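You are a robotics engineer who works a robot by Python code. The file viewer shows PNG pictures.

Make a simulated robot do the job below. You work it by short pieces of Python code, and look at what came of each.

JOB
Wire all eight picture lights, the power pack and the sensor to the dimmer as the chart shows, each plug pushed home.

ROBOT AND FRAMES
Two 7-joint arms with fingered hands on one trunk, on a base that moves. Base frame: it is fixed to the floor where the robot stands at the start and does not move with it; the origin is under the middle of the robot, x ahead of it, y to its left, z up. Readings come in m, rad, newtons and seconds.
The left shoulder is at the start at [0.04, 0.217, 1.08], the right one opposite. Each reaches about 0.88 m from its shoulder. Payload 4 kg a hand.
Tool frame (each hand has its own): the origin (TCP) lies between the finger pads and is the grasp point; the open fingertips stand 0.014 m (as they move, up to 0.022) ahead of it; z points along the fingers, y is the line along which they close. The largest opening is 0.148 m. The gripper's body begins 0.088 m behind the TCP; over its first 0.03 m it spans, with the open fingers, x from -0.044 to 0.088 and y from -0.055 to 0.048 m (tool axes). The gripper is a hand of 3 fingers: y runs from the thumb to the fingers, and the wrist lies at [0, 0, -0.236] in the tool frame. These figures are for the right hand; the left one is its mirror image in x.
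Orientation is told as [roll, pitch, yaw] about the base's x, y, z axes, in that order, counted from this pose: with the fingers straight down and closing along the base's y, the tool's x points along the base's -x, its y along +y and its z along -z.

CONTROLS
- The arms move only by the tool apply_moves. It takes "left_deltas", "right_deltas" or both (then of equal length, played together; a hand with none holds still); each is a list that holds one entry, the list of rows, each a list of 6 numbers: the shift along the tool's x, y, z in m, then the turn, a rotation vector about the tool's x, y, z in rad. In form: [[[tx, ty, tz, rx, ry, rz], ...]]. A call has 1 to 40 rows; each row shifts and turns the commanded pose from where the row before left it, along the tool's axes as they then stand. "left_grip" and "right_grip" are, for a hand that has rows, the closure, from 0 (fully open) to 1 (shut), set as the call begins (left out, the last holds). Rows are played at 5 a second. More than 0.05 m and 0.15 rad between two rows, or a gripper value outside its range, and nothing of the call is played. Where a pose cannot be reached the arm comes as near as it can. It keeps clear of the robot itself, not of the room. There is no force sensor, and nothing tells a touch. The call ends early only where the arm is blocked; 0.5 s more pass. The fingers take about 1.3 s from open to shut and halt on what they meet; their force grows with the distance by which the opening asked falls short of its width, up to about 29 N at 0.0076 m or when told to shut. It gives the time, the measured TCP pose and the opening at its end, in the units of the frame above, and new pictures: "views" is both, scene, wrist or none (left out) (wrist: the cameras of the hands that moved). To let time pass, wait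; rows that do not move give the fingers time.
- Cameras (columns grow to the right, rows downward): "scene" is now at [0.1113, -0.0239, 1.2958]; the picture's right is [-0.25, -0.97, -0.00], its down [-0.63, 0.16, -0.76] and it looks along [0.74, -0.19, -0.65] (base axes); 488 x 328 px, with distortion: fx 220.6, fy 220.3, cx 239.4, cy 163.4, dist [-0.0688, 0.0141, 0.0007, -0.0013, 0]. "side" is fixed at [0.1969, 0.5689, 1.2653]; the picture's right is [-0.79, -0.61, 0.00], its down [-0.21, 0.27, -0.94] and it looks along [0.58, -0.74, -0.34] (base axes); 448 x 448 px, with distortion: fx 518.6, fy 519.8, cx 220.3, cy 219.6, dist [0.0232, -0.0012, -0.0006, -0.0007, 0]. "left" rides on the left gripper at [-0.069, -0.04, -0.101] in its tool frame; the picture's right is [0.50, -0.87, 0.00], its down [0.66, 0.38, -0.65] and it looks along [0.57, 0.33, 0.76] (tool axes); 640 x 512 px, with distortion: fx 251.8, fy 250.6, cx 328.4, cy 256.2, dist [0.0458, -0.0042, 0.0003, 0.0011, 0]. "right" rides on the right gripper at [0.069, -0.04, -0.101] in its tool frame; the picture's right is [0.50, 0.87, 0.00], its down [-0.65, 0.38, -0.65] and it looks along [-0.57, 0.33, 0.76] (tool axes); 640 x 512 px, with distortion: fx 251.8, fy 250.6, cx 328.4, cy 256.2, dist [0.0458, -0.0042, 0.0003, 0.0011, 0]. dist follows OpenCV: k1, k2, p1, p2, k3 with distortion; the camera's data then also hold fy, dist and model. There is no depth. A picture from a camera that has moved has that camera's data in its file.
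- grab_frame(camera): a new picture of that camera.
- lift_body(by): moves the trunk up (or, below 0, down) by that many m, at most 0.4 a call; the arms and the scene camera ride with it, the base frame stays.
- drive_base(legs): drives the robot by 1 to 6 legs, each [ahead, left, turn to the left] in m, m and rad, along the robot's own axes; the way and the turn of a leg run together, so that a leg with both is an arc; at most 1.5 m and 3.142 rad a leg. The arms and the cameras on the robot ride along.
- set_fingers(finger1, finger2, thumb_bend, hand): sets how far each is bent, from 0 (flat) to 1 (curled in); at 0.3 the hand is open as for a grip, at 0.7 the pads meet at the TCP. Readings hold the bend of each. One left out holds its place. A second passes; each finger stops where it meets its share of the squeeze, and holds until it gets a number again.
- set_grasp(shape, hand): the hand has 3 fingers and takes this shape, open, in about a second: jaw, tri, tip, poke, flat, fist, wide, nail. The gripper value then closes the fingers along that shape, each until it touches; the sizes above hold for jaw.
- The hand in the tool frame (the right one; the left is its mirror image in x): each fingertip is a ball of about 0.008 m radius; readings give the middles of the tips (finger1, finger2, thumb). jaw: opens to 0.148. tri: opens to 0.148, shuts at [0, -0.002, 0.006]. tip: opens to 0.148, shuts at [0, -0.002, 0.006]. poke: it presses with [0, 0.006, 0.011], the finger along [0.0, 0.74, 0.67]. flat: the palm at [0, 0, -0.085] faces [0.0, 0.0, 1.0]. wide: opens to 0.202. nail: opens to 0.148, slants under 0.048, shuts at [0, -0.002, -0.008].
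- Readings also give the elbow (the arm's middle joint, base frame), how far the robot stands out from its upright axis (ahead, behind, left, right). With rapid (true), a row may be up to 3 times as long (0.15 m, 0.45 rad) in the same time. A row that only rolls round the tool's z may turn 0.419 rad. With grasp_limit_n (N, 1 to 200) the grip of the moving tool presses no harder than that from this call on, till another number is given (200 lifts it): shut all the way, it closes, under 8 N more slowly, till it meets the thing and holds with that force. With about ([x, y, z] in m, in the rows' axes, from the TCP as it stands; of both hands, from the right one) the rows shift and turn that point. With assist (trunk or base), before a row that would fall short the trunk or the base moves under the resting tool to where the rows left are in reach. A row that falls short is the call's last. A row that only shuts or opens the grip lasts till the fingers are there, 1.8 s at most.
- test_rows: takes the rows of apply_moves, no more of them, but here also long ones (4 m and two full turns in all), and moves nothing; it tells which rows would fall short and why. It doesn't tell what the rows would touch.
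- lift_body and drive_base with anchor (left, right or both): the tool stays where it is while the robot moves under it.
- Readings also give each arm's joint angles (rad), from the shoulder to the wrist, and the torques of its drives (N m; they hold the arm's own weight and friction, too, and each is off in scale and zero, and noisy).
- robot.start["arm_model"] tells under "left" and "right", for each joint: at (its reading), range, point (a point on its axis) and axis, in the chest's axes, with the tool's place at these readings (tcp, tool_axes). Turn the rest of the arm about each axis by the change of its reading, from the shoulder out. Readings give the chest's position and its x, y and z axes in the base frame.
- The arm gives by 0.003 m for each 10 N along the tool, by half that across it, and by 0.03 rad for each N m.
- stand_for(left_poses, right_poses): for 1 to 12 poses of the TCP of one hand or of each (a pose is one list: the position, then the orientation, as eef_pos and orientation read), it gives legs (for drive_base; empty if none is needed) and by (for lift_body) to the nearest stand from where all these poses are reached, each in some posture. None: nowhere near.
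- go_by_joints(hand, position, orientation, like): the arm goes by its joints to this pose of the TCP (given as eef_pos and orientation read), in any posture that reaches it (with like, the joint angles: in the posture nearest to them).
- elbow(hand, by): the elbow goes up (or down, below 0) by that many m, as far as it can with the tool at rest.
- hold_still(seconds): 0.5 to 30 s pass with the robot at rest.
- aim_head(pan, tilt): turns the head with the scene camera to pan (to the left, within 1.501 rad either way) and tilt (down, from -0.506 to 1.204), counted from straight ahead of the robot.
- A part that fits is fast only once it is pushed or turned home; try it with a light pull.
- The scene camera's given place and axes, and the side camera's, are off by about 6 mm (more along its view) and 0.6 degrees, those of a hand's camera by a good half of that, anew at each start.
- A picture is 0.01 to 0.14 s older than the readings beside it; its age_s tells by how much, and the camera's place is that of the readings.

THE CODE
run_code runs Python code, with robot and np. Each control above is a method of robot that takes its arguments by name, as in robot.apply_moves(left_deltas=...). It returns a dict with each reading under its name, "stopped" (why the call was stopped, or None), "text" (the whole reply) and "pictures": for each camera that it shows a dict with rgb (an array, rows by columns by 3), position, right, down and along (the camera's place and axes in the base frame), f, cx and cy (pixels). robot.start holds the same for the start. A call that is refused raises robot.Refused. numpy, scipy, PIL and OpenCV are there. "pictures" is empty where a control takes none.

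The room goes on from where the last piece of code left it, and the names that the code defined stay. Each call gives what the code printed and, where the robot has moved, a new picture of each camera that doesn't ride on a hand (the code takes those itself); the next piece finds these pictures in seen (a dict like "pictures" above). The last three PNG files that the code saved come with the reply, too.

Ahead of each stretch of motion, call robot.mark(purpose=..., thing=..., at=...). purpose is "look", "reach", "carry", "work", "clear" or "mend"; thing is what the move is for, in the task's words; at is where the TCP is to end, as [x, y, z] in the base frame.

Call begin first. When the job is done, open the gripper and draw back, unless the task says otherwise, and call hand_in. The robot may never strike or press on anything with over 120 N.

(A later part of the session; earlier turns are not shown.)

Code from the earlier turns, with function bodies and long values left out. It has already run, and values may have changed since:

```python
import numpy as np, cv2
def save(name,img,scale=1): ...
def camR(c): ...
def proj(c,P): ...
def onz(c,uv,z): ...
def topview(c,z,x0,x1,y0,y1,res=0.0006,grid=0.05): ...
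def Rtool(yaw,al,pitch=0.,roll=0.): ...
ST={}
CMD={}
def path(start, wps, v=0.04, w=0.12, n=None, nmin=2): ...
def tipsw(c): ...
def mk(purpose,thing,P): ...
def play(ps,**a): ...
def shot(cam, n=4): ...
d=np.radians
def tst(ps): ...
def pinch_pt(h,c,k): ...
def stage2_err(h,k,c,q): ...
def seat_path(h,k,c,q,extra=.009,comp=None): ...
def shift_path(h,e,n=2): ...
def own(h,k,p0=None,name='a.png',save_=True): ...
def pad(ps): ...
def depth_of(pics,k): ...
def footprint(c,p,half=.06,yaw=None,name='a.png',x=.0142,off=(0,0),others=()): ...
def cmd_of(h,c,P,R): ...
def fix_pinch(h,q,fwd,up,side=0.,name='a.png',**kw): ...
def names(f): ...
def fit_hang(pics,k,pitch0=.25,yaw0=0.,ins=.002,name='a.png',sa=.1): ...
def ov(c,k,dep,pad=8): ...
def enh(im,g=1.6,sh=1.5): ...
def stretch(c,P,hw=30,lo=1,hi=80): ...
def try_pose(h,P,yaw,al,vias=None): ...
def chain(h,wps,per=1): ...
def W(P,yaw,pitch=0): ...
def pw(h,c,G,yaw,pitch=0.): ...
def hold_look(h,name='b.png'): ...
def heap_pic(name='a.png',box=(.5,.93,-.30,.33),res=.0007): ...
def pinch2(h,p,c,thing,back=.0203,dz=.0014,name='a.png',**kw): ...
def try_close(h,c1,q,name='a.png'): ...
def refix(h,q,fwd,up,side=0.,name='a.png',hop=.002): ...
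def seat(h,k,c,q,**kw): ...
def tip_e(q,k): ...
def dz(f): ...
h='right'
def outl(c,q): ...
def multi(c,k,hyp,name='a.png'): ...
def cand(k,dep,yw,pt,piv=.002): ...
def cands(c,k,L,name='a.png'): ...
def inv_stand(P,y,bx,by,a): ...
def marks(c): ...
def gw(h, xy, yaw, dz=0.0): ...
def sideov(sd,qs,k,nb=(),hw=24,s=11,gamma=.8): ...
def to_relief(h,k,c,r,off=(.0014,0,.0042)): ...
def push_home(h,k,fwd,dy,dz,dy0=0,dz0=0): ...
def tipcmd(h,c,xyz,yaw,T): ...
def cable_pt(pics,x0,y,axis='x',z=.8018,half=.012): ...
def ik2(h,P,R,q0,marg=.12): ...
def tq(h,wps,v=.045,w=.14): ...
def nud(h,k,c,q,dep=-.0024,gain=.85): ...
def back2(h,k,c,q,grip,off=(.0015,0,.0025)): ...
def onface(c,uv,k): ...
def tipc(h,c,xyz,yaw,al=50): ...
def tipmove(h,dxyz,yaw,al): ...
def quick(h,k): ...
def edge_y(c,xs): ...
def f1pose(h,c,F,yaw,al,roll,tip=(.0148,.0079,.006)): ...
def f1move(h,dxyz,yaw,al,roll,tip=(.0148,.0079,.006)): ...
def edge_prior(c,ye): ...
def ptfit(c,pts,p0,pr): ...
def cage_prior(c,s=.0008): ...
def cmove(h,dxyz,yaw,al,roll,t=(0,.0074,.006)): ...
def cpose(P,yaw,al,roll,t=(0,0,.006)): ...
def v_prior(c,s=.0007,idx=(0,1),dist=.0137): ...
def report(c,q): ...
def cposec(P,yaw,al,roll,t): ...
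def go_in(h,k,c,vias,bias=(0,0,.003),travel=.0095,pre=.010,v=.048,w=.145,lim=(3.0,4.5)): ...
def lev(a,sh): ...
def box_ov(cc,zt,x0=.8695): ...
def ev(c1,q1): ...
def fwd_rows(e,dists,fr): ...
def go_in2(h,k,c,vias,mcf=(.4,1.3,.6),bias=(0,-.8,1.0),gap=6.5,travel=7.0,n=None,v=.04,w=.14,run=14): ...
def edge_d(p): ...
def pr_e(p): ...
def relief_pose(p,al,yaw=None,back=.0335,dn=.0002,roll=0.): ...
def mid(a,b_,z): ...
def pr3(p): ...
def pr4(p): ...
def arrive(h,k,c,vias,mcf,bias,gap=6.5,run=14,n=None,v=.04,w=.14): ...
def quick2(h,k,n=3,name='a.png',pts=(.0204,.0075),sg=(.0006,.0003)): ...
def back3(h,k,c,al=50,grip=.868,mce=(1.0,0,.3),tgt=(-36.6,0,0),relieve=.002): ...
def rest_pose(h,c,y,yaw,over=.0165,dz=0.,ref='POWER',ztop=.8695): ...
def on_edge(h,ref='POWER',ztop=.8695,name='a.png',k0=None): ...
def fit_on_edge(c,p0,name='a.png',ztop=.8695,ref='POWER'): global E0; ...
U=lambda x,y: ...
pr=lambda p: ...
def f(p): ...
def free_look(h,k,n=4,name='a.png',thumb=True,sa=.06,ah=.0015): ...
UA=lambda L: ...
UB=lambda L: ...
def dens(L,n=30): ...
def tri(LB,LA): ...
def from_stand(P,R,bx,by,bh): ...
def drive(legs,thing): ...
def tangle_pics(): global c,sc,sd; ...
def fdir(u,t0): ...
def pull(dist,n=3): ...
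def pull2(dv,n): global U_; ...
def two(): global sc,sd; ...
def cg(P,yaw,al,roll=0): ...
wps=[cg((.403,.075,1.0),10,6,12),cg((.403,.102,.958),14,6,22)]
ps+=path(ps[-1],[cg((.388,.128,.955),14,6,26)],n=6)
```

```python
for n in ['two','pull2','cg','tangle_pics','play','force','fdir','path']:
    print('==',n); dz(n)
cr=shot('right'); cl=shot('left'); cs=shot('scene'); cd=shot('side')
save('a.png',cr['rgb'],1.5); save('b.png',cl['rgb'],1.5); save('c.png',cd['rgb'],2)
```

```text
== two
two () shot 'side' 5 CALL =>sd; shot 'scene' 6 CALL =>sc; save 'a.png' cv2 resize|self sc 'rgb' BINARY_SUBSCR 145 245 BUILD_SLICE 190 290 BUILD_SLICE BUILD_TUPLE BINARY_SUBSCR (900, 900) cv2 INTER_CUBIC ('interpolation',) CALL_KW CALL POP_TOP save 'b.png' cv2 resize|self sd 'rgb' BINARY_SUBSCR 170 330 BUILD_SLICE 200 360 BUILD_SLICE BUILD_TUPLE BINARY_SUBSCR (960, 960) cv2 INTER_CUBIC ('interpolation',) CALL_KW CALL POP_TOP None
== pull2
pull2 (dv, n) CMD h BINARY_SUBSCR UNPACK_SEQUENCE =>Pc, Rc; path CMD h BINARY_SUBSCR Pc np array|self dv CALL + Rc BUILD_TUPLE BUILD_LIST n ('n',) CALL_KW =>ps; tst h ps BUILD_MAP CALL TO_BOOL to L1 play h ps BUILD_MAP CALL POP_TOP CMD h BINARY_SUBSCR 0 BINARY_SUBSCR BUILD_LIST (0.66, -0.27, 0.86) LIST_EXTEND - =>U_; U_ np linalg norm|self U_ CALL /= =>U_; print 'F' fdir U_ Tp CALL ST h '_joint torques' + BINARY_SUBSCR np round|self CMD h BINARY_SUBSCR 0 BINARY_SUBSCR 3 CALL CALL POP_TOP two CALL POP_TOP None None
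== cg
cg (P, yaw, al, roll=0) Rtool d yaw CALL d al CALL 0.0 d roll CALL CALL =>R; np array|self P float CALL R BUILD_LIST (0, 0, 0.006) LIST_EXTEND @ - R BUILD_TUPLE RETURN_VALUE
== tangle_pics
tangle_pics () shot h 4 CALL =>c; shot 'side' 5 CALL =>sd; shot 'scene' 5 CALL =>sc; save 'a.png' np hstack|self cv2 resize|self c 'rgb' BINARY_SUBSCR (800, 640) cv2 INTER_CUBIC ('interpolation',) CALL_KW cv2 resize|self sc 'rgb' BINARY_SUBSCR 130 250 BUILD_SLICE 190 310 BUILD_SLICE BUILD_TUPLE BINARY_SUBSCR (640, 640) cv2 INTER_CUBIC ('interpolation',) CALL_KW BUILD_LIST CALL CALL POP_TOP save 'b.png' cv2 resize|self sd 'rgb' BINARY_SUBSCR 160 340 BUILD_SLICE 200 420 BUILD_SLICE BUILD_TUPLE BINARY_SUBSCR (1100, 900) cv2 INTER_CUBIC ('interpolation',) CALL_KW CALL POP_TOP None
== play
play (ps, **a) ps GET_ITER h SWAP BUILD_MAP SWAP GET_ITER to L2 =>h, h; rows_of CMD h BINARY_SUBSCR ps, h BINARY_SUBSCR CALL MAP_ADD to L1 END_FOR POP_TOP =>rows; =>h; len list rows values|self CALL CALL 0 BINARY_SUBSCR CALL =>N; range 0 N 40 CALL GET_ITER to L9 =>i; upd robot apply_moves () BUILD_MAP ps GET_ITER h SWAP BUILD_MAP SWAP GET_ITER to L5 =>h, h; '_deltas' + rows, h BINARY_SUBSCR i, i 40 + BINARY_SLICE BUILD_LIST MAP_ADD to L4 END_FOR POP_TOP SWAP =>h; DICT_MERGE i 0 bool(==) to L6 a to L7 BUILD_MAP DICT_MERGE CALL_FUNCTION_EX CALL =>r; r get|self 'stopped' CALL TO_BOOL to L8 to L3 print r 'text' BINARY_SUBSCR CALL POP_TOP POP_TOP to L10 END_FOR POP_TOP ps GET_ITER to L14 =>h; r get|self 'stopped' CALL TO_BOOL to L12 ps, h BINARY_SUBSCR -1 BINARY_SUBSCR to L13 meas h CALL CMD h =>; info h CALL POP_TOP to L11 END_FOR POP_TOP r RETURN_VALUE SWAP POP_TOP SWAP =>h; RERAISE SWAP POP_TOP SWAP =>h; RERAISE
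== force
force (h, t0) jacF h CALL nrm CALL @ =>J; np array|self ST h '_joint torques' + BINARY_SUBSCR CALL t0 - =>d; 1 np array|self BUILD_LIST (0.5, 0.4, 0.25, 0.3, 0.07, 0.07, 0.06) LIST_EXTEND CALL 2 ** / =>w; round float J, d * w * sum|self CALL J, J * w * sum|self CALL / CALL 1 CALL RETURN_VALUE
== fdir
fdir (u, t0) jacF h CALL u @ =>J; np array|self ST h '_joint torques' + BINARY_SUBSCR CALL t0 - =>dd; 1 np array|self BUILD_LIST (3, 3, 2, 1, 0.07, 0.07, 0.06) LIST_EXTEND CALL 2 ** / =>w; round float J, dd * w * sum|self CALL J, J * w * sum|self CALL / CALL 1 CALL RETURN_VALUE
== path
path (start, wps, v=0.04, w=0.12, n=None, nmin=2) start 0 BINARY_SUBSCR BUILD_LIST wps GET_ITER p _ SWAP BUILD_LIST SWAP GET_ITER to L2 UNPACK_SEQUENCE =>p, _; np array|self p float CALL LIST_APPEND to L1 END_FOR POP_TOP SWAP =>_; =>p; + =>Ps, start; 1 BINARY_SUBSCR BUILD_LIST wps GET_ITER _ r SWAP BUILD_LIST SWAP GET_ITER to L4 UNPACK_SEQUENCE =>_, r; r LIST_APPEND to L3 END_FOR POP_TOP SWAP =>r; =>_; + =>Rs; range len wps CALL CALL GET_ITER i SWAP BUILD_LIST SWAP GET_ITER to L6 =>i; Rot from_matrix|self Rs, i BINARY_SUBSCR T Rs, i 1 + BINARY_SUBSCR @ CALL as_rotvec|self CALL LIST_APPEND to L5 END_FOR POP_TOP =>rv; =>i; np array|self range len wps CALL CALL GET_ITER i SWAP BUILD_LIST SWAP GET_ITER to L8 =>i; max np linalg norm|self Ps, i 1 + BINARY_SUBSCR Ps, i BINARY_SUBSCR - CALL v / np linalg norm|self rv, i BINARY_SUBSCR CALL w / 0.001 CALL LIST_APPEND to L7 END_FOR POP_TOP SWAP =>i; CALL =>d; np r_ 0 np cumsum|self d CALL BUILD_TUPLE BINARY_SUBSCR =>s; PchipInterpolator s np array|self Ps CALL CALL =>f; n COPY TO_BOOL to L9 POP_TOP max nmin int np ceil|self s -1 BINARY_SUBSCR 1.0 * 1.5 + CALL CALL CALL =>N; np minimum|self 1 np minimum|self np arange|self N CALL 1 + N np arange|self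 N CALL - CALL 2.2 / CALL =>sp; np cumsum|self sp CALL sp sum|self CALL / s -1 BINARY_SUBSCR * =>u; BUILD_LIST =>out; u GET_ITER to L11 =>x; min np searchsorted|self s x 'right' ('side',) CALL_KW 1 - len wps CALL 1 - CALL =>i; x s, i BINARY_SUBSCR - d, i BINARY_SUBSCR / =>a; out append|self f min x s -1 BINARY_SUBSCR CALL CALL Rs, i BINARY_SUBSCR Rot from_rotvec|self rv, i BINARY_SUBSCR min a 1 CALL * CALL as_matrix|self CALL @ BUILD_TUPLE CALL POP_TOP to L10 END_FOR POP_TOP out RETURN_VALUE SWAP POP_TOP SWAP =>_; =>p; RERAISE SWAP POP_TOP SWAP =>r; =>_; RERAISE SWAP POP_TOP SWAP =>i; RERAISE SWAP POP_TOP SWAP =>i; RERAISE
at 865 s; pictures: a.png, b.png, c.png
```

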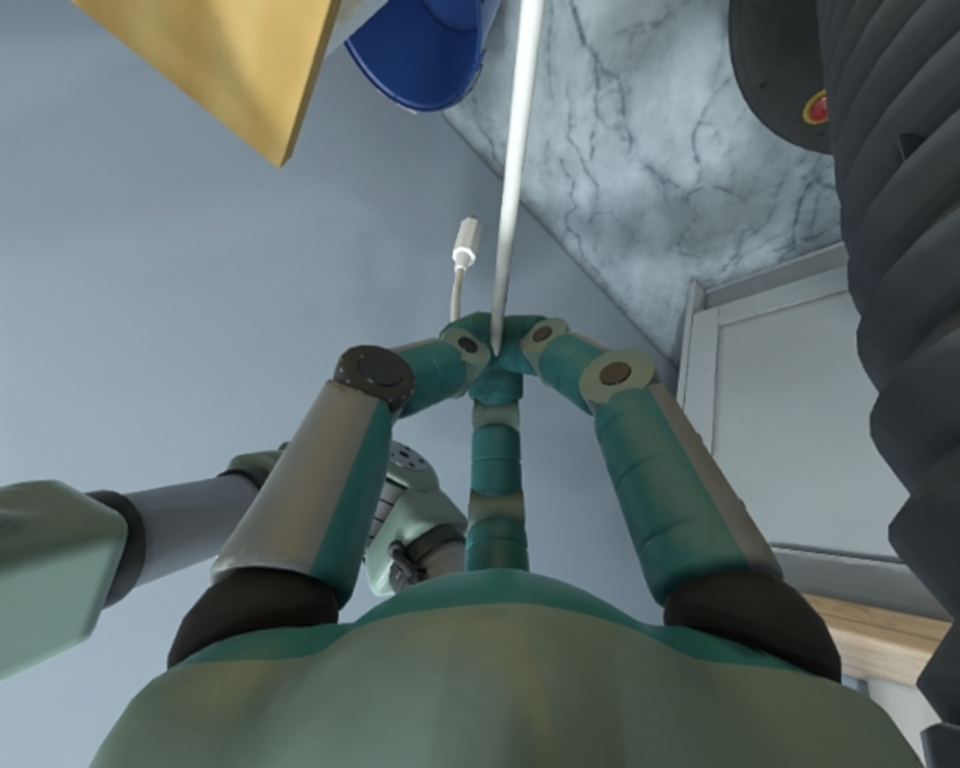

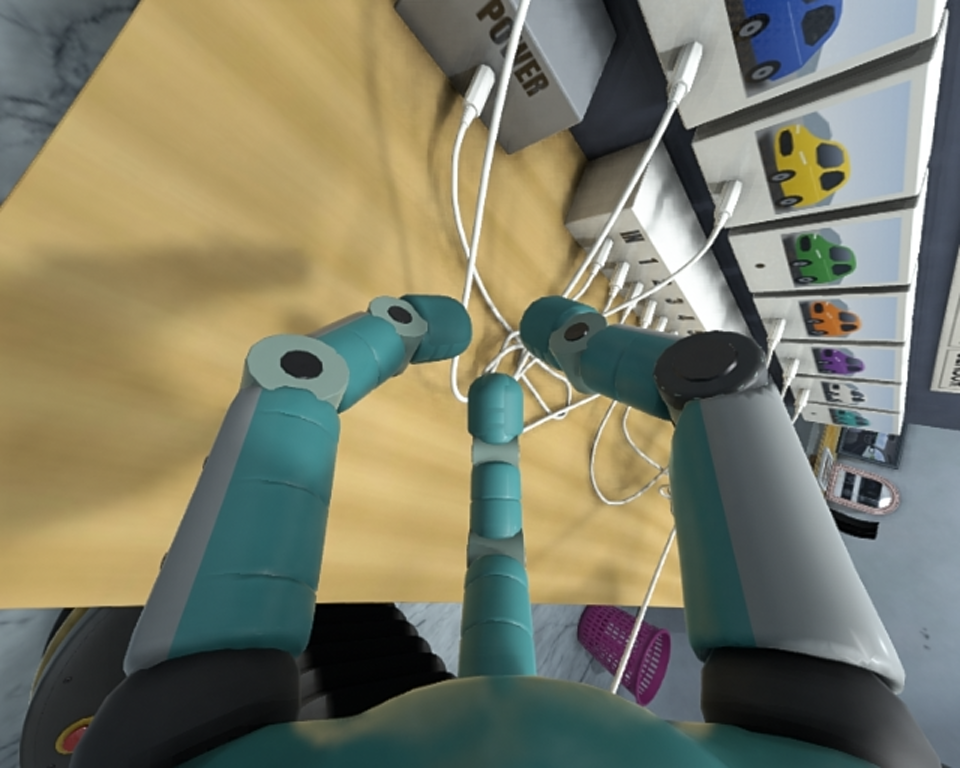

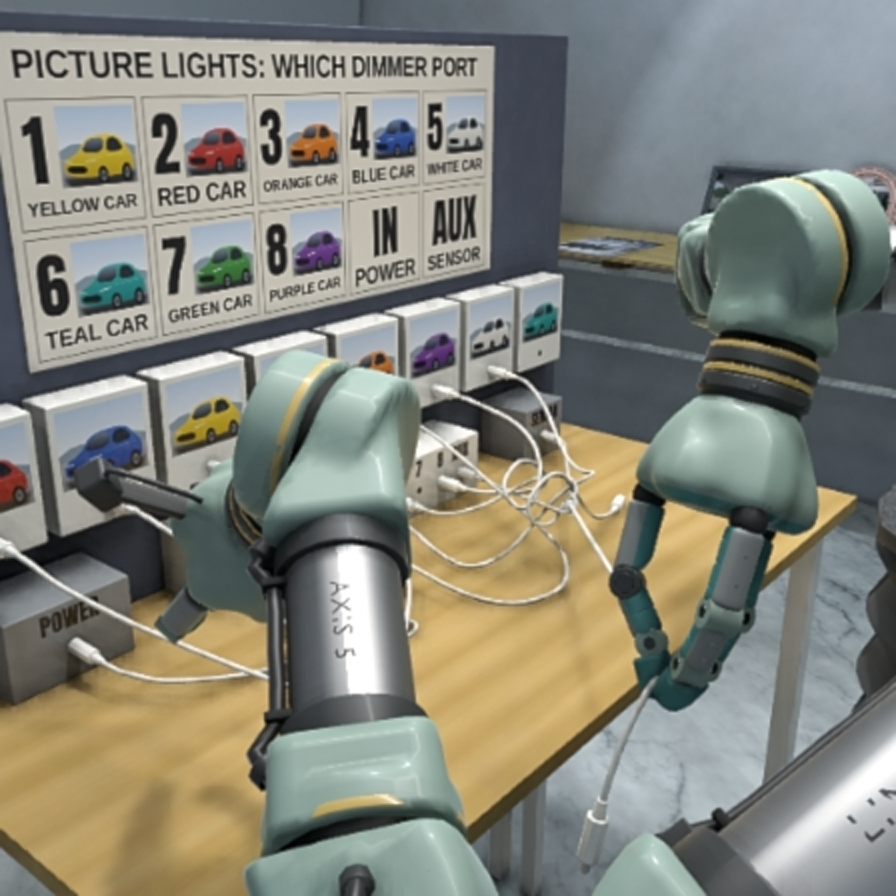

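```python
S0=np.array([.67,-.26,.85])
wps=[cg((.41,.09,.96),8,8,22),cg((.40,-.02,1.0),-12,14,10),cg((.39,-.14,1.06),-35,22,0)]
for w_ in wps: print(np.linalg.norm(w_[0]-S0))
ps=path(CMD[h],wps)
print(len(ps),tst({h:ps}))
mk('mend','slacken the green light cable snagged in the sensor cable',ps[-1][0])
play({h:ps})
print(ST['right_joint torques'])
tangle_pics()
```

```text
0.44954717640100295
0.3940893419739272
0.3749839442400082
11 rows: every row is in reach
right fingertips at the last pose, as now bent (base frame): [[0.387, -0.142, 1.059], [0.392, -0.137, 1.058], [0.393, -0.145, 1.061]]
11 True
  right t=867.8 m-c [-0.5 -1.2  1. ] q [ 2.31  0.08 -1.59  2.39  2.54 -1.74  0.21]
[10.57, 2.0, 3.99, -2.97, -0.02, -0.38, -0.06]
at 868 s; pictures: scene, side, a.png, b.png
```

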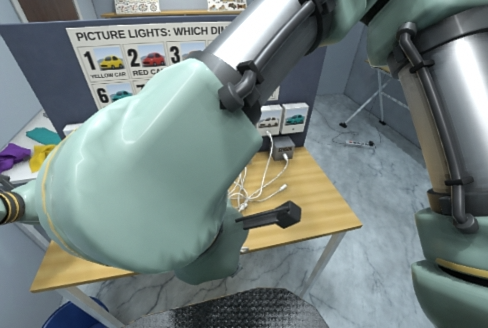

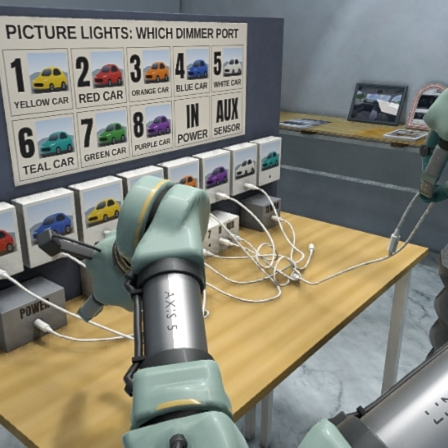

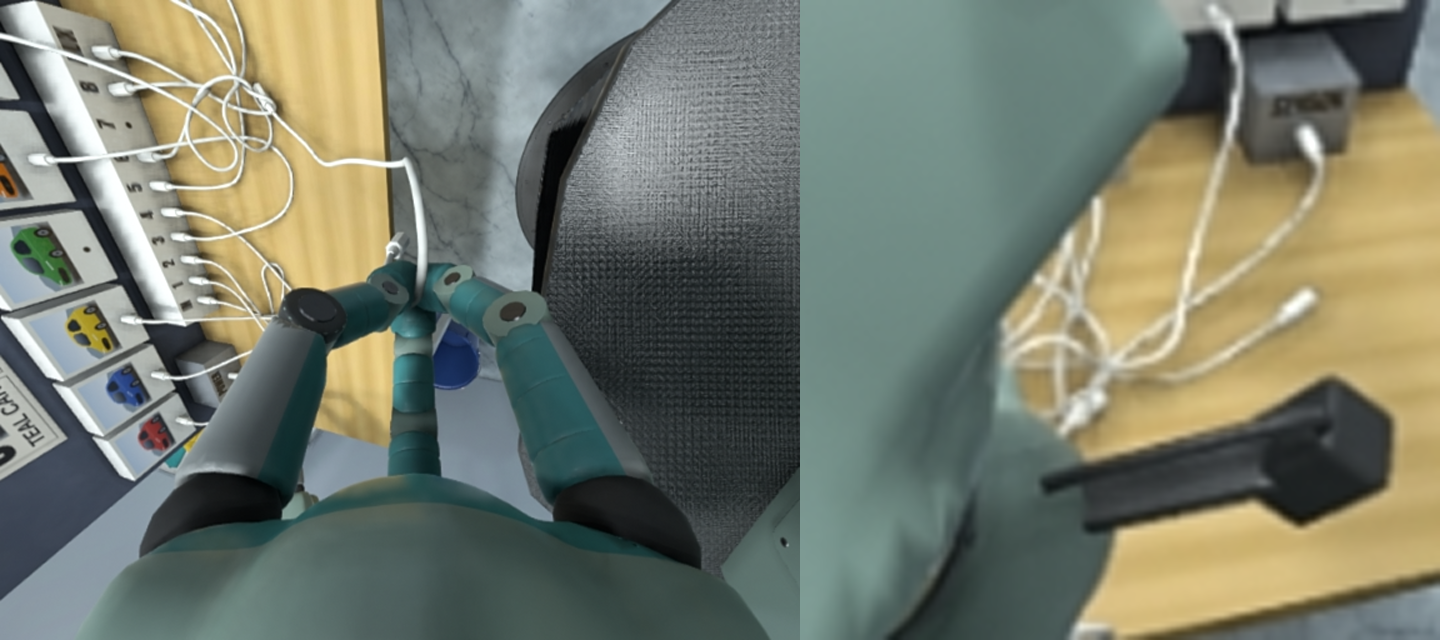

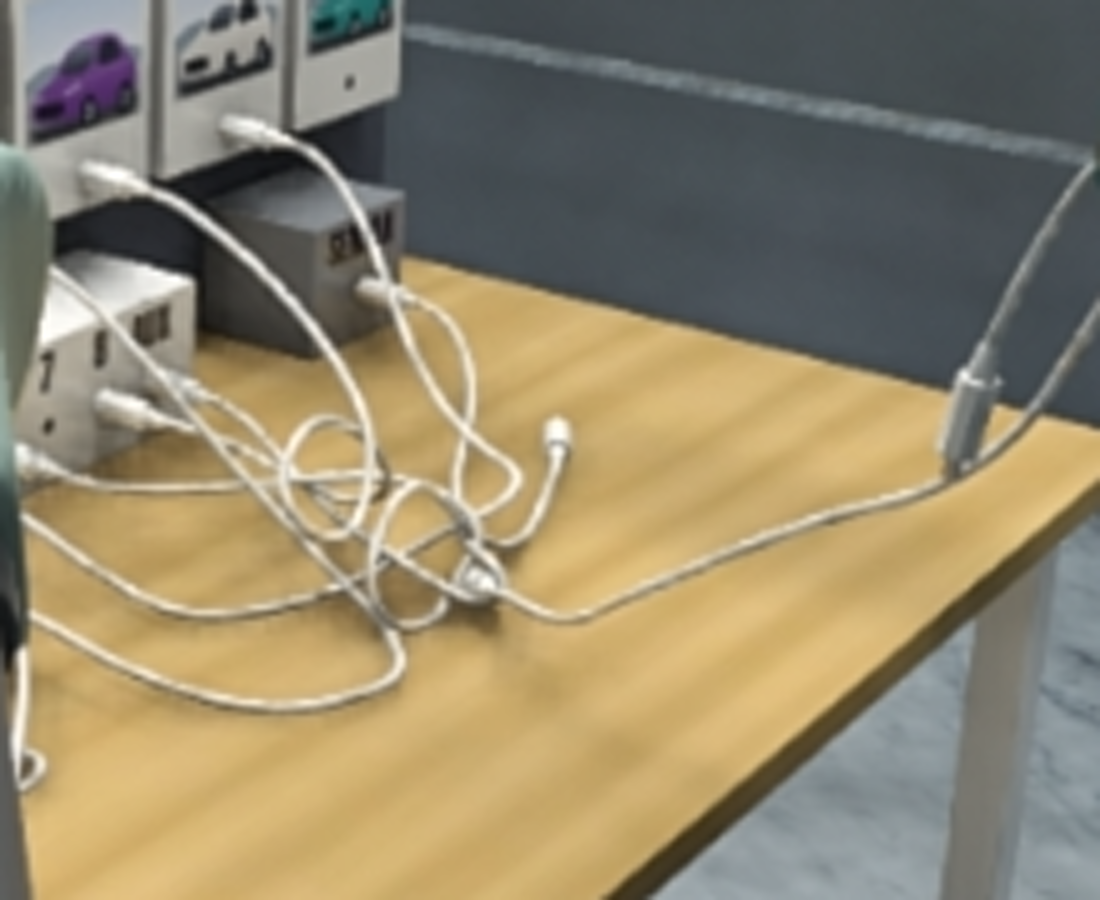

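```python
c=shot(h,8)
im=c['rgb'][20:150,140:270]
save('a.png',cv2.resize(im,(910,910),interpolation=cv2.INTER_LANCZOS4))
sd=shot('side',10)
save('b.png',cv2.resize(sd['rgb'][230:300,245:325],(960,840),interpolation=cv2.INTER_LANCZOS4))
```

```text
at 868 s; pictures: a.png, b.png
```

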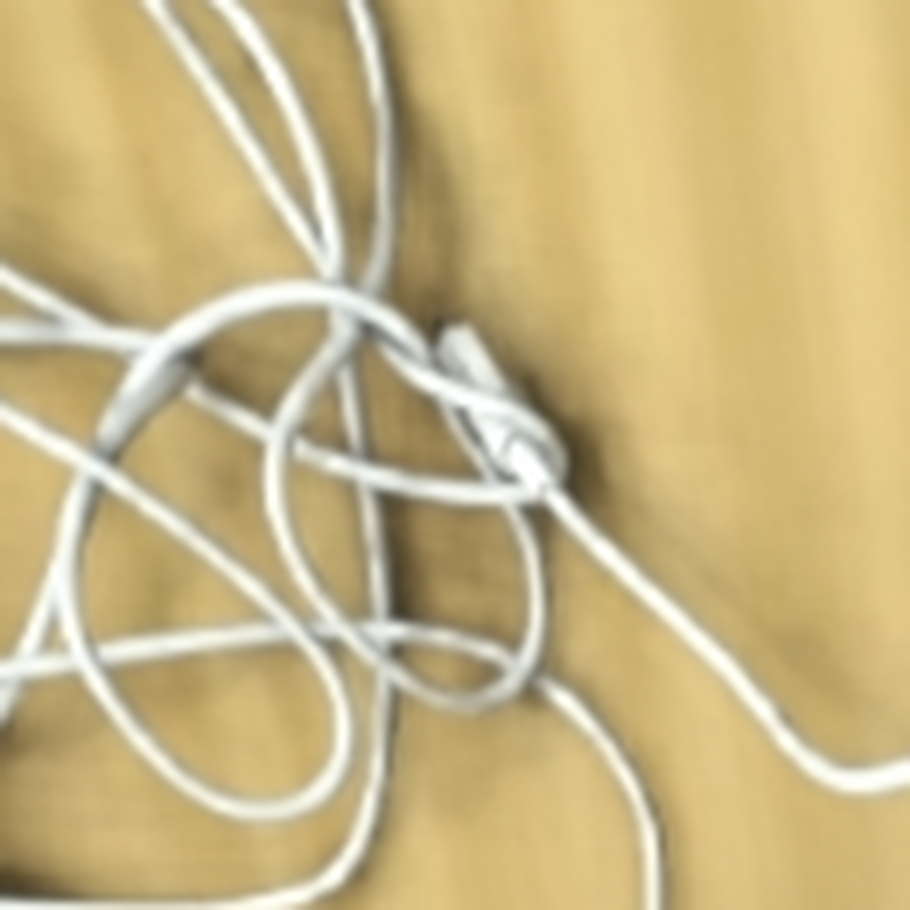

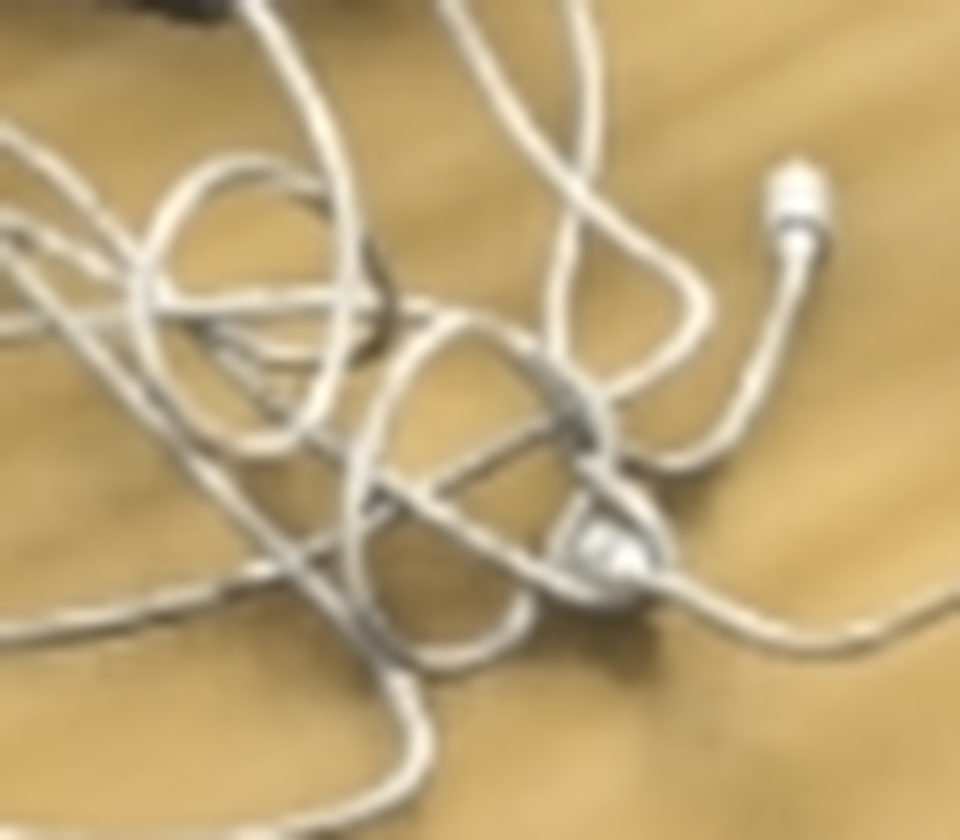

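```python
uvF=(140+515/7,20+455/7)
PF=onz(c,uvF,.818); print(PF, onz(c,(140+455/7,20+335/7),.81))
u=np.array([-.17,.2,.96]); u/=np.linalg.norm(u)
tg=PF+.43*u
print(tg)
wps=[cg((.47,-.16,1.15),-30,45,0),cg(tg,-20,65,0)]
ps=path(CMD[h],wps)
ps2=path(ps[-1],[cg(PF+.62*u,-20,75,0)])
print(len(ps),tst({h:ps+ps2}))
```

```text
[ 0.6365 -0.2438  0.818 ] [ 0.6506 -0.2647  0.81  ]
[ 0.563  -0.1574  1.2328]
16 rows: every row is in reach
right fingertips at the last pose, as now bent (base frame): [[0.527, -0.124, 1.414], [0.531, -0.118, 1.415], [0.529, -0.123, 1.42]]
9 True
at 868 s; pictures: scene, side
```

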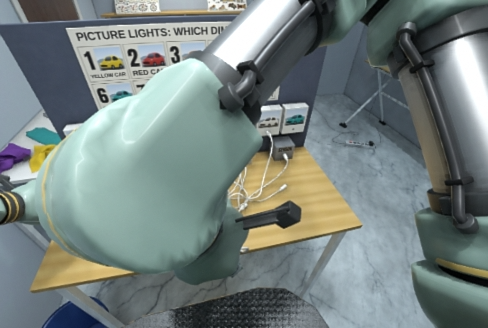

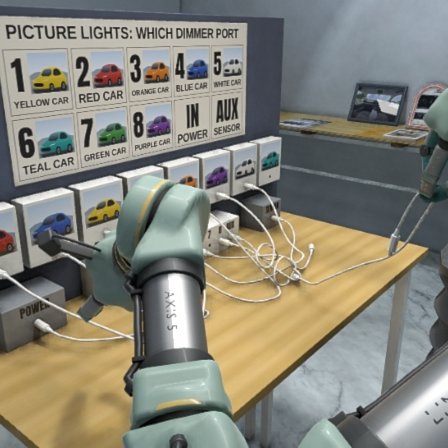

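```python
tg=PF+.43*u
wps=[cg((.47,-.16,1.14),-20,42,0),cg(tg,5,60,0)]
ps=path(CMD[h],wps)
ps2=path(ps[-1],[cg(PF+.62*u,5,70,0)])
print(len(ps),tst({h:ps+ps2}))
mk('mend','draw the green light cable up out of the sensor cable bight',ps[-1][0])
play({h:ps})
print(ST['right_joint torques']); Tp=np.array(ST['right_joint torques'])
two()
```

```text
17 rows: every row is in reach
right fingertips at the last pose, as now bent (base frame): [[0.528, -0.125, 1.414], [0.529, -0.118, 1.415], [0.53, -0.123, 1.42]]
10 True
  right t=870.7 m-c [-2.3 -1.2  2.8] q [ 2.2   0.43 -1.35  2.36  2.09 -2.24 -0.54]
[11.58, -0.24, 5.08, -3.8, -0.91, -0.74, -0.07]
at 871 s; pictures: scene, side, a.png, b.png
```

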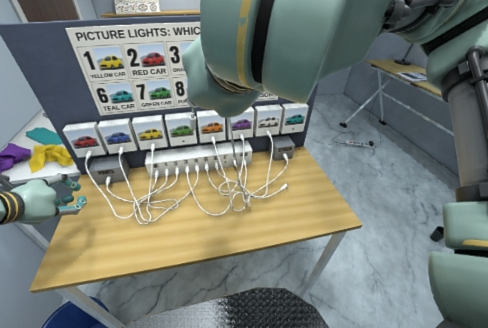

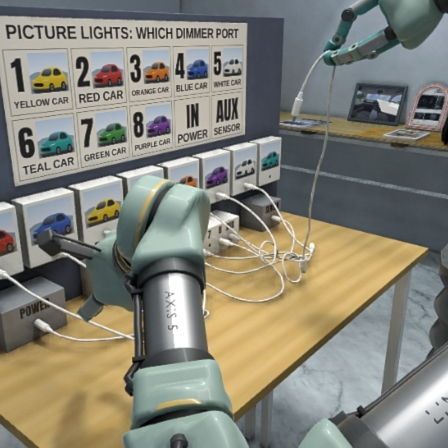

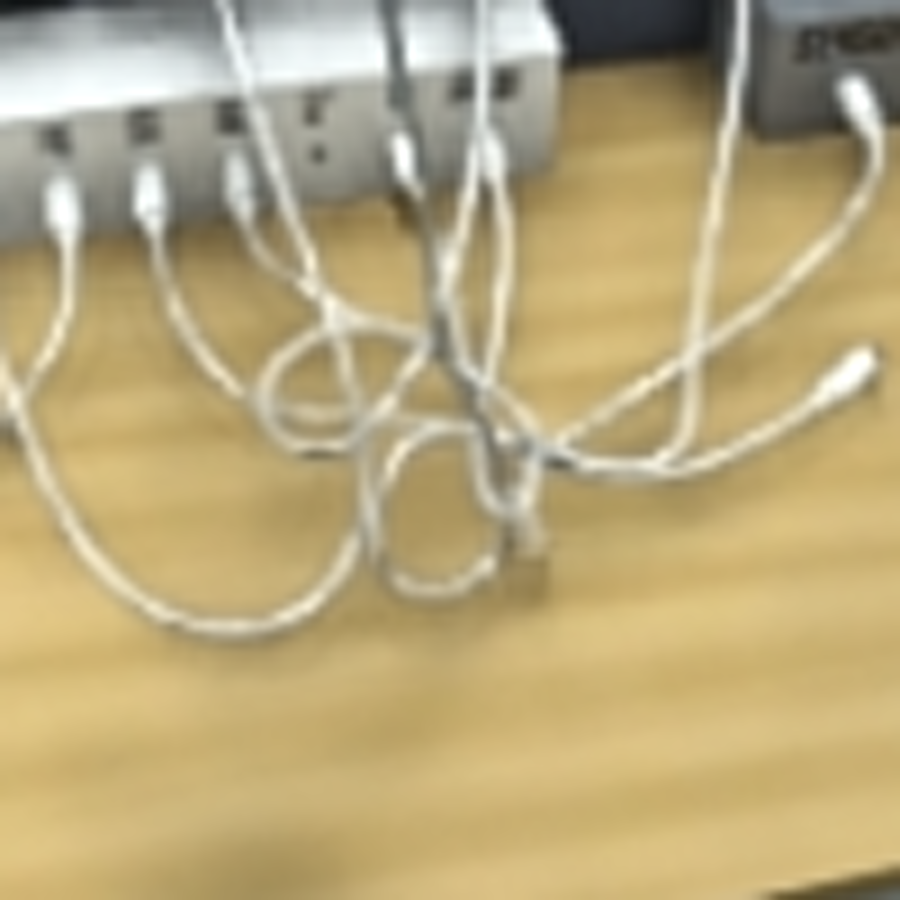

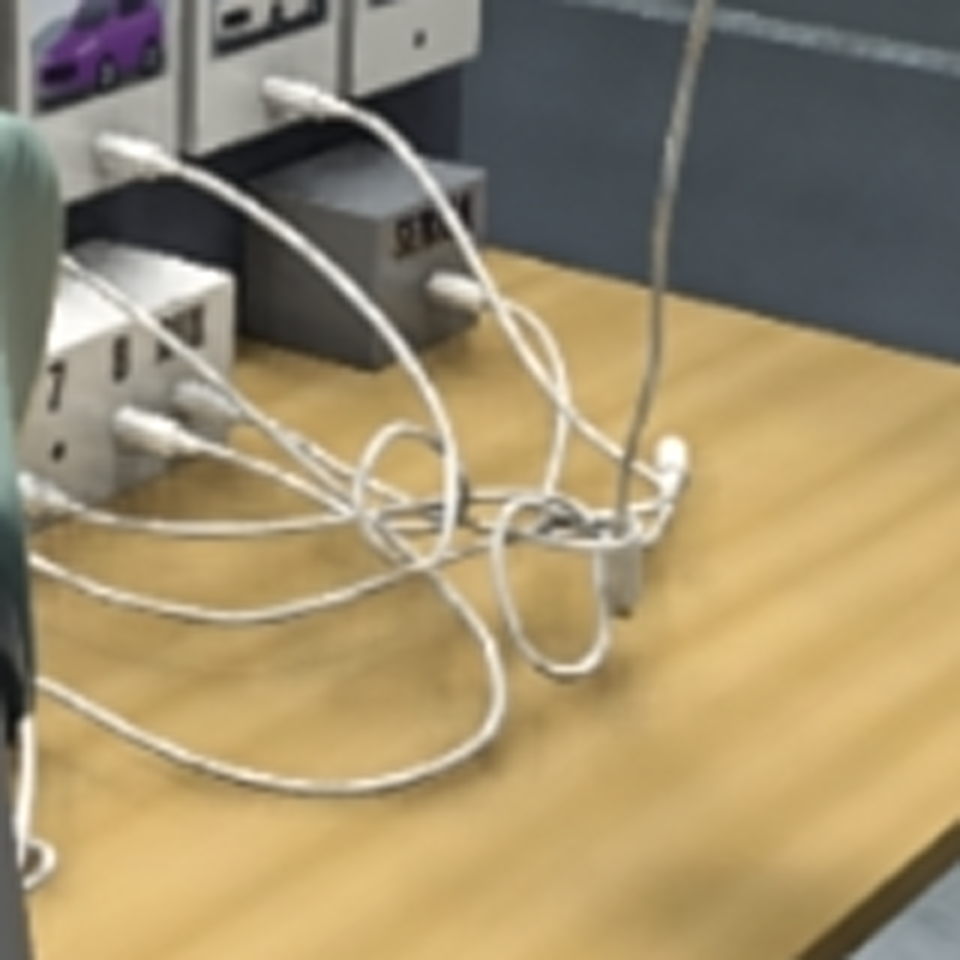

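```python
sc=shot('scene',6); sd=shot('side',6)
def ray(c,uv):
    a=onz(c,uv,0.5); o=np.array(c['position']) if 'position' in c else c['P']
    v=a-o; return o,v/np.linalg.norm(v)
print(sc.keys())
def tri(obs):
    A=np.zeros((3,3)); b=np.zeros(3); rs=[]
    for c_,uv in obs:
        a1=onz(c_,uv,0.7); a2=onz(c_,uv,0.9); v=a1-a2; v/=np.linalg.norm(v)
        M=np.eye(3)-np.outer(v,v); A+=M; b+=M@a1; rs.append((M,a1))
    P=np.linalg.solve(A,b)
    return P,[round(float(np.linalg.norm(M@(P-a))),4) for M,a in rs]
print(tri([(sc,(190+520/9-.5,145+515/9-.5)),(sd,(200+622/6-.5,170+540/6-.5))]))
print(tri([(sc,(190+530/9-.5,145+560/9-.5)),(sd,(200+624/6-.5,170+612/6-.5))]))
print('R4b',tri([(sc,(190+850/9-.5,145+372/9-.5)),(sd,(200+672/6-.5,170+455/6-.5))]))
print('loop bottom',tri([(sc,(190+440/9-.5,145+592/9-.5)),(sd,(200+565/6-.5,170+672/6-.5))]))
print(tipsw(h) if callable(tipsw) else '')
```

```text
dict_keys(['position', 'right', 'down', 'along', 'f', 'cx', 'cy', 'fy', 'dist', 'model', 'age_s', 'rgb', 'cam', 't'])
Traceback (most recent call last):
  File "code544", line 3, in ray
    a=onz(c,uv,0.5); o=np.array(c['position']) if 'position' in c else c['P']
  File "code544", line 3, in ray
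    a=onz(c,uv,0.5); o=np.array(c['position']) if 'position' in c else c['P']
  File "code544", line 3, in ray
    a=onz(c,uv,0.5); o=np.array(c['position']) if 'position' in c else c['P']
RecursionError: maximum recursion depth exceeded
at 871 s; pictures: none, as the robot has not moved
```

```python
import types,gc
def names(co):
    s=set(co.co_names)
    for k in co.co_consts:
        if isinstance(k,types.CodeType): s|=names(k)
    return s
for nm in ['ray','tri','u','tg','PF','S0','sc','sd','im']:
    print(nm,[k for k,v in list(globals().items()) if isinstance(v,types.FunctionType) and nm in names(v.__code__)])
dz('onz'); dz('proj')
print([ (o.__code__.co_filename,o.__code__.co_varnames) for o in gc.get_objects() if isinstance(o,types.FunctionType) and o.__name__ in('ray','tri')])
```

```text
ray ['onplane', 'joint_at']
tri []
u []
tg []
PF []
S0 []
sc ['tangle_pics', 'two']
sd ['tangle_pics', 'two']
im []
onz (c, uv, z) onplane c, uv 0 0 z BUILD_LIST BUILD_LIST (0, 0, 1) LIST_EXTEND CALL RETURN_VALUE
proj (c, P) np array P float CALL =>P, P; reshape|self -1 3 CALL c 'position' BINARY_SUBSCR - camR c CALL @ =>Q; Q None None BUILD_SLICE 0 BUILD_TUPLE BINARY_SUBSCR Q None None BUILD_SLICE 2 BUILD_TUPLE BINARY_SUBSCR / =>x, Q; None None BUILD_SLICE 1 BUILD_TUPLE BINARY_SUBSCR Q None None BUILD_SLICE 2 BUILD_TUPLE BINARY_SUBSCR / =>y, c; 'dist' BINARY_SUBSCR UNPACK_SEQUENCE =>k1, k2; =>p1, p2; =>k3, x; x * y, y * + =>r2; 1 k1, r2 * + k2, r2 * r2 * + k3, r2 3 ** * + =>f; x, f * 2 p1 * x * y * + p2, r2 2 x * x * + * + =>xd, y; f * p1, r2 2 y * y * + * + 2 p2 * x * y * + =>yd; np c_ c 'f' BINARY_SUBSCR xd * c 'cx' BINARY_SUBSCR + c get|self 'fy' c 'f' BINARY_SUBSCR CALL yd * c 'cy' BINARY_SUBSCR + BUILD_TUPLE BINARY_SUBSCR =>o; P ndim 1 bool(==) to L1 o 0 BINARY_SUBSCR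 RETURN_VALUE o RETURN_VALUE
at 871 s; pictures: none, as the robot has not moved
```

```python
dz('onplane'); dz('camR'); dz('joint_at')
```

```text
onplane (c, uv, p0, n) ray c, uv CALL =>d; np array n float CALL =>n; np array p0 CALL c 'position' BINARY_SUBSCR - n @ d, n @ / =>t; c 'position' BINARY_SUBSCR d ndim 1 bool(==) to L1 d, t * + RETURN_VALUE d, t None None BUILD_SLICE None BUILD_TUPLE BINARY_SUBSCR * + RETURN_VALUE
camR (c) np stack c 'right' BINARY_SUBSCR c 'down' BINARY_SUBSCR c 'along' BINARY_SUBSCR BUILD_LIST 1 CALL =>M; np linalg svd|self M CALL UNPACK_SEQUENCE =>u, s; =>vt, u; vt @ RETURN_VALUE
joint_at (c, uv, off=0.0088) cale c CALL =>cc; toolof c CALL UNPACK_SEQUENCE =>P, R; R T cc 'position' BINARY_SUBSCR P - @ =>o, R; T ray cc, uv CALL @ =>dd; np array|self BUILD_LIST (0.5, -0.866, 0) LIST_EXTEND CALL =>n, off; o, n @ - dd, n @ / =>t, o; t, dd * + off, n * - =>X; X 0.866 X 0 BINARY_SUBSCR * 0.5 X 1 BINARY_SUBSCR * + BUILD_TUPLE RETURN_VALUE
at 871 s; pictures: none, as the robot has not moved
```

```python
def ray(c,uv):
    uv=np.array(uv,float); one=uv.ndim==1
    K=np.array([[c['f'],0,c['cx']],[0,c.get('fy',c['f']),c['cy']],[0,0,1.]])
    xy=cv2.undistortPointsIter(uv.reshape(-1,1,2),K,np.array(c['dist'],float),None,None,(cv2.TERM_CRITERIA_COUNT|cv2.TERM_CRITERIA_EPS,40,1e-10)).reshape(-1,2)
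    v=np.c_[xy,np.ones(len(xy))]@camR(c).T
    v/=np.linalg.norm(v,axis=1)[:,None]
    return v[0] if one else v
print(proj(c,onz(c,(30,40),.8)),onz(c,uvF,.818))
print(tri([(sc,(190+520/9-.5,145+515/9-.5)),(sd,(200+622/6-.5,170+540/6-.5))]))
print(tri([(sc,(190+530/9-.5,145+560/9-.5)),(sd,(200+624/6-.5,170+612/6-.5))]))
print('R4b',tri([(sc,(190+850/9-.5,145+372/9-.5)),(sd,(200+672/6-.5,170+455/6-.5))]))
print('loop bottom',tri([(sc,(190+440/9-.5,145+592/9-.5)),(sd,(200+565/6-.5,170+672/6-.5))]))
c=shot(h,6); save('a.png',c['rgb'],1.5)
save('b.png',cv2.resize(sc['rgb'][175:225,220:280],(1080,900),interpolation=cv2.INTER_LANCZOS4))
```

```text
[30. 40.] [ 0.6365 -0.2438  0.818 ]
(array([ 0.6337, -0.253 ,  0.856 ]), [0.0007, 0.0007])
(array([ 0.6344, -0.2577,  0.8291]), [0.0013, 0.0013])
R4b (array([ 0.695 , -0.4021,  0.8219]), [0.0017, 0.0017])
loop bottom (array([ 0.6374, -0.2267,  0.8184]), [0.0008, 0.0008])
at 871 s; pictures: a.png, b.png
```

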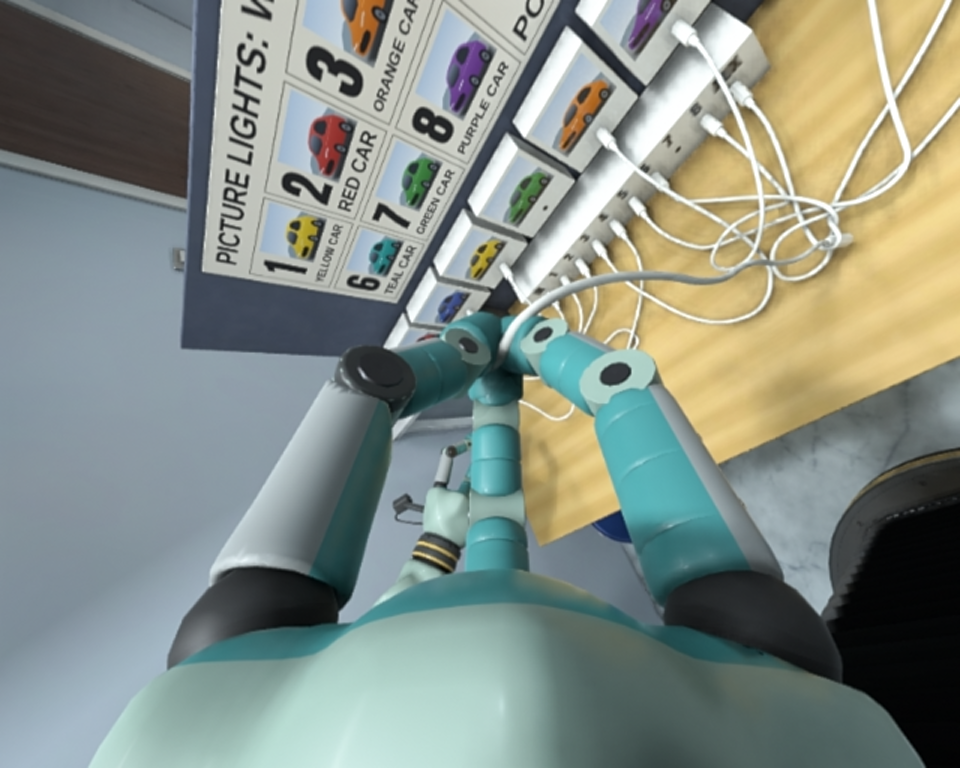

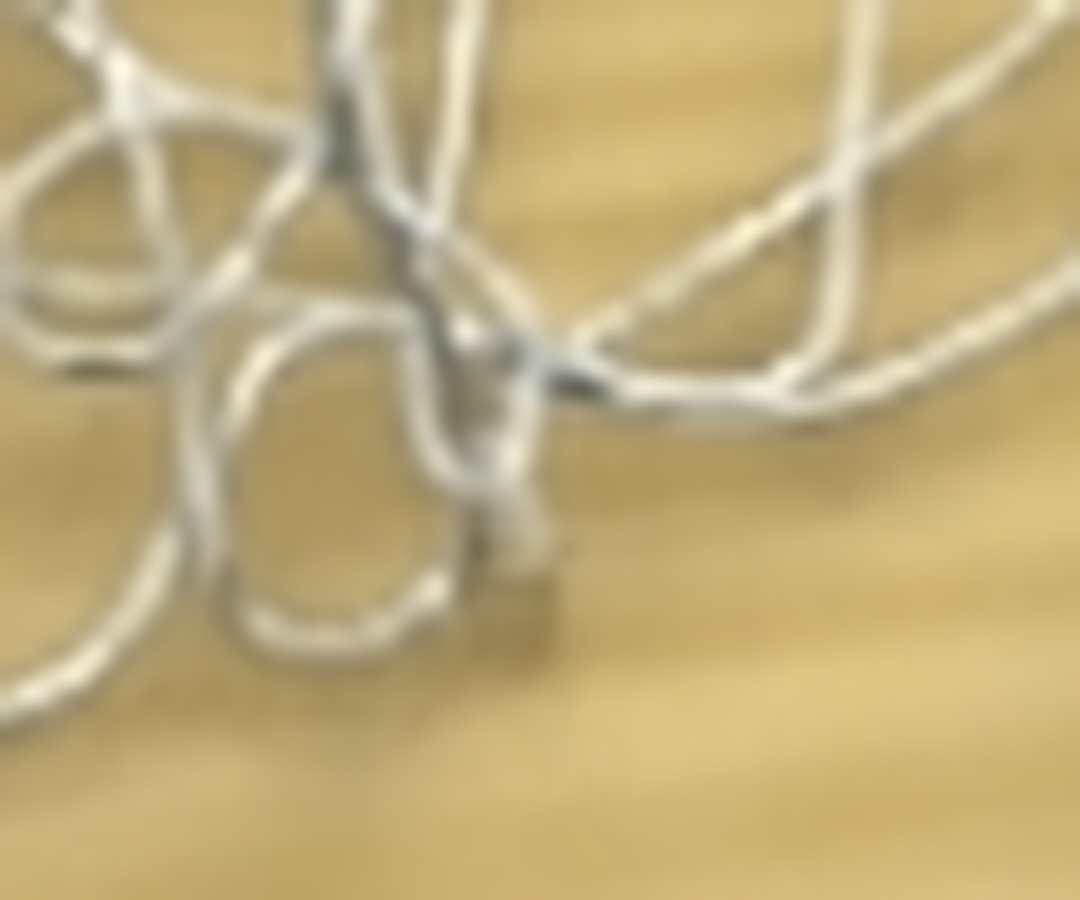

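```python
wps=[cg((.67,-.23,1.24),0,60,0),cg((.79,-.28,1.24),0,62,0),cg((.80,-.28,1.29),0,66,0)]
ps=path(CMD[h],wps)
print(len(ps),tst({h:ps}))
mk('mend','draw the green light cable up out of the sensor cable bight',ps[-1][0])
play({h:ps})
print(ST['right_joint torques'])
two()
```

```text
10 rows: every row is in reach
right fingertips at the last pose, as now bent (base frame): [[0.798, -0.284, 1.289], [0.799, -0.277, 1.289], [0.8, -0.282, 1.294]]
10 True
  right t=873.6 m-c [-1.6 -2.  -0.2] q [ 1.7   0.52 -0.94  1.68  1.38 -1.96 -1.65]
[17.96, -1.38, 5.81, 0.14, -0.69, 0.01, 0.0]
at 879 s; pictures: scene, side, a.png, b.png
```

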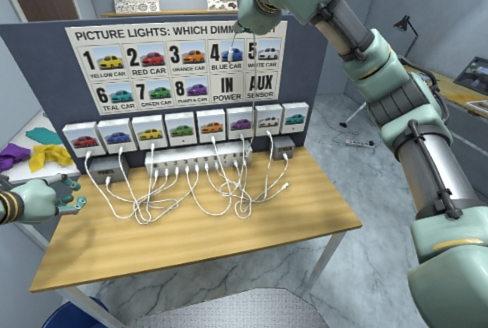

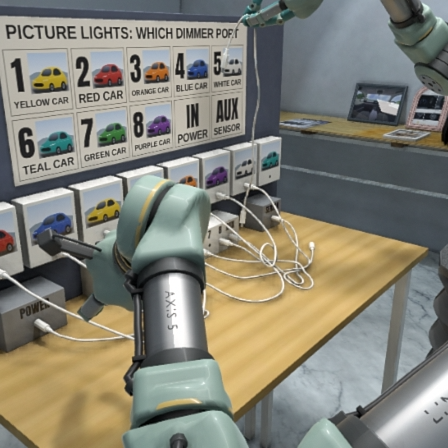

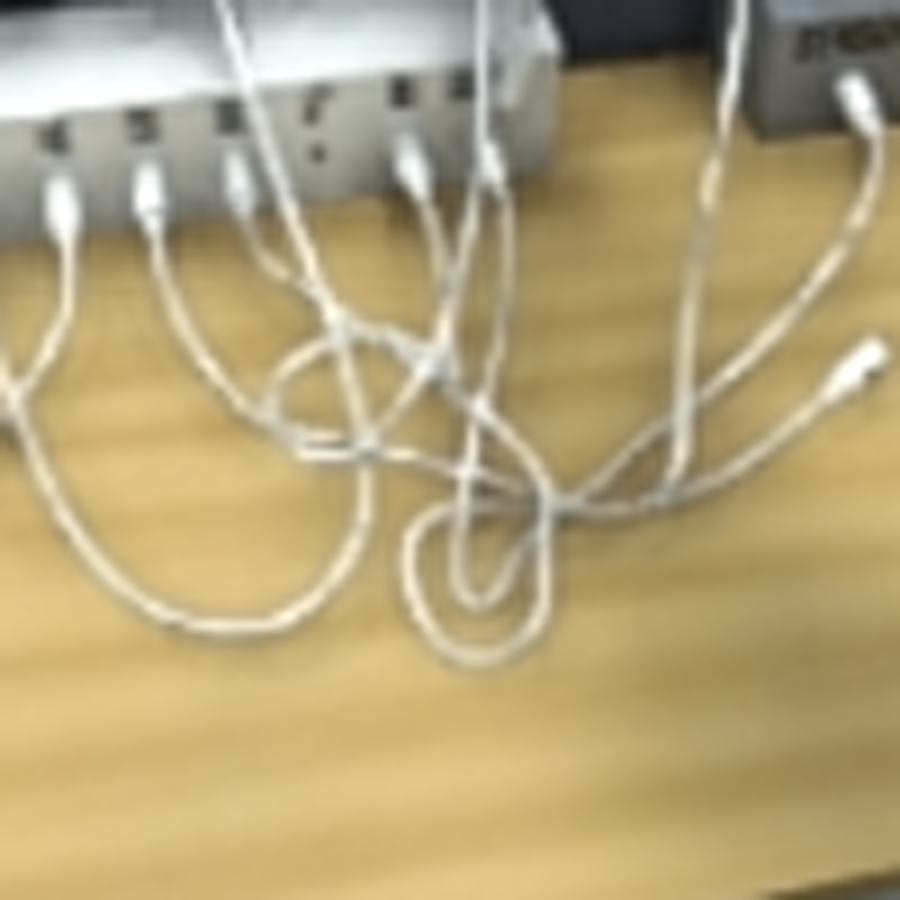

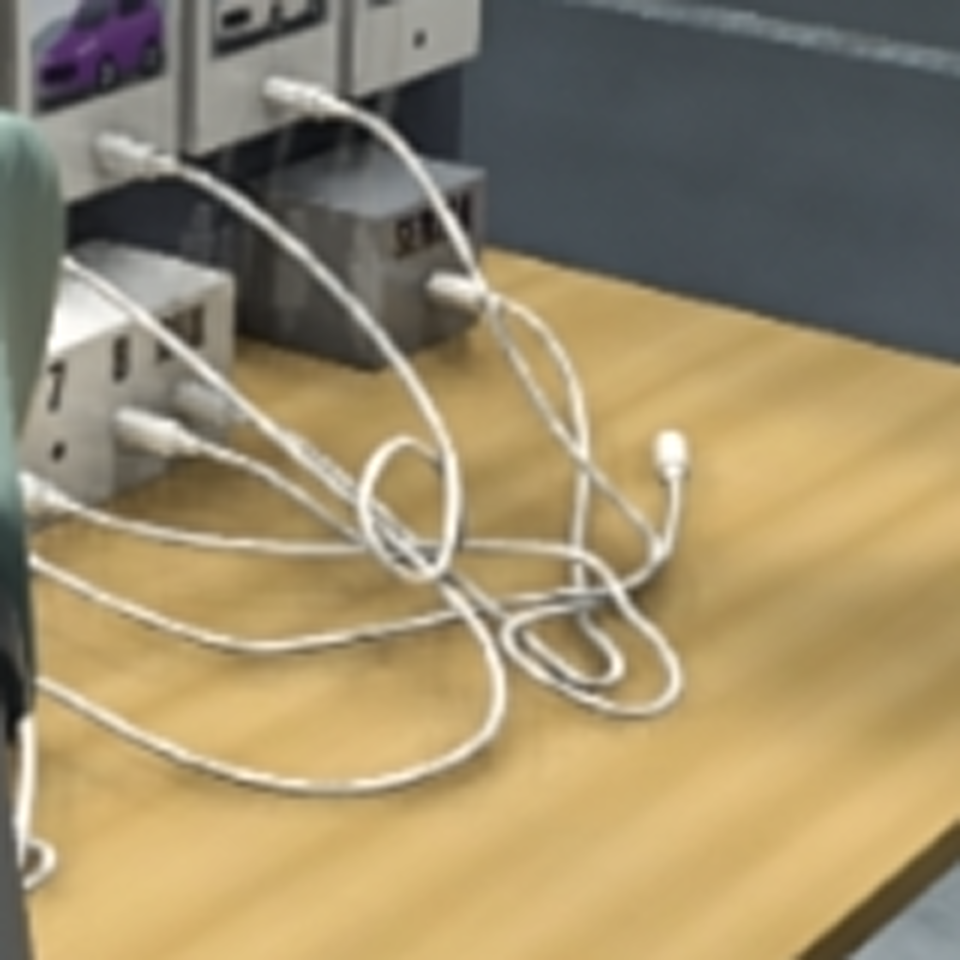

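```python
sc=shot('scene',8); sd=shot('side',1)
save('a.png',topview(sc,.803,.5,.9,-.6,.2,res=.0007))
c=shot(h,3); save('b.png',c['rgb'],1.4)
save('c.png',sd['rgb'],2)
print(ST['t'] if 't' in ST else '', CMD[h][0])
```

```text
[ 0.7945 -0.28    1.2924]
at 879 s; pictures: a.png, b.png, c.png
```

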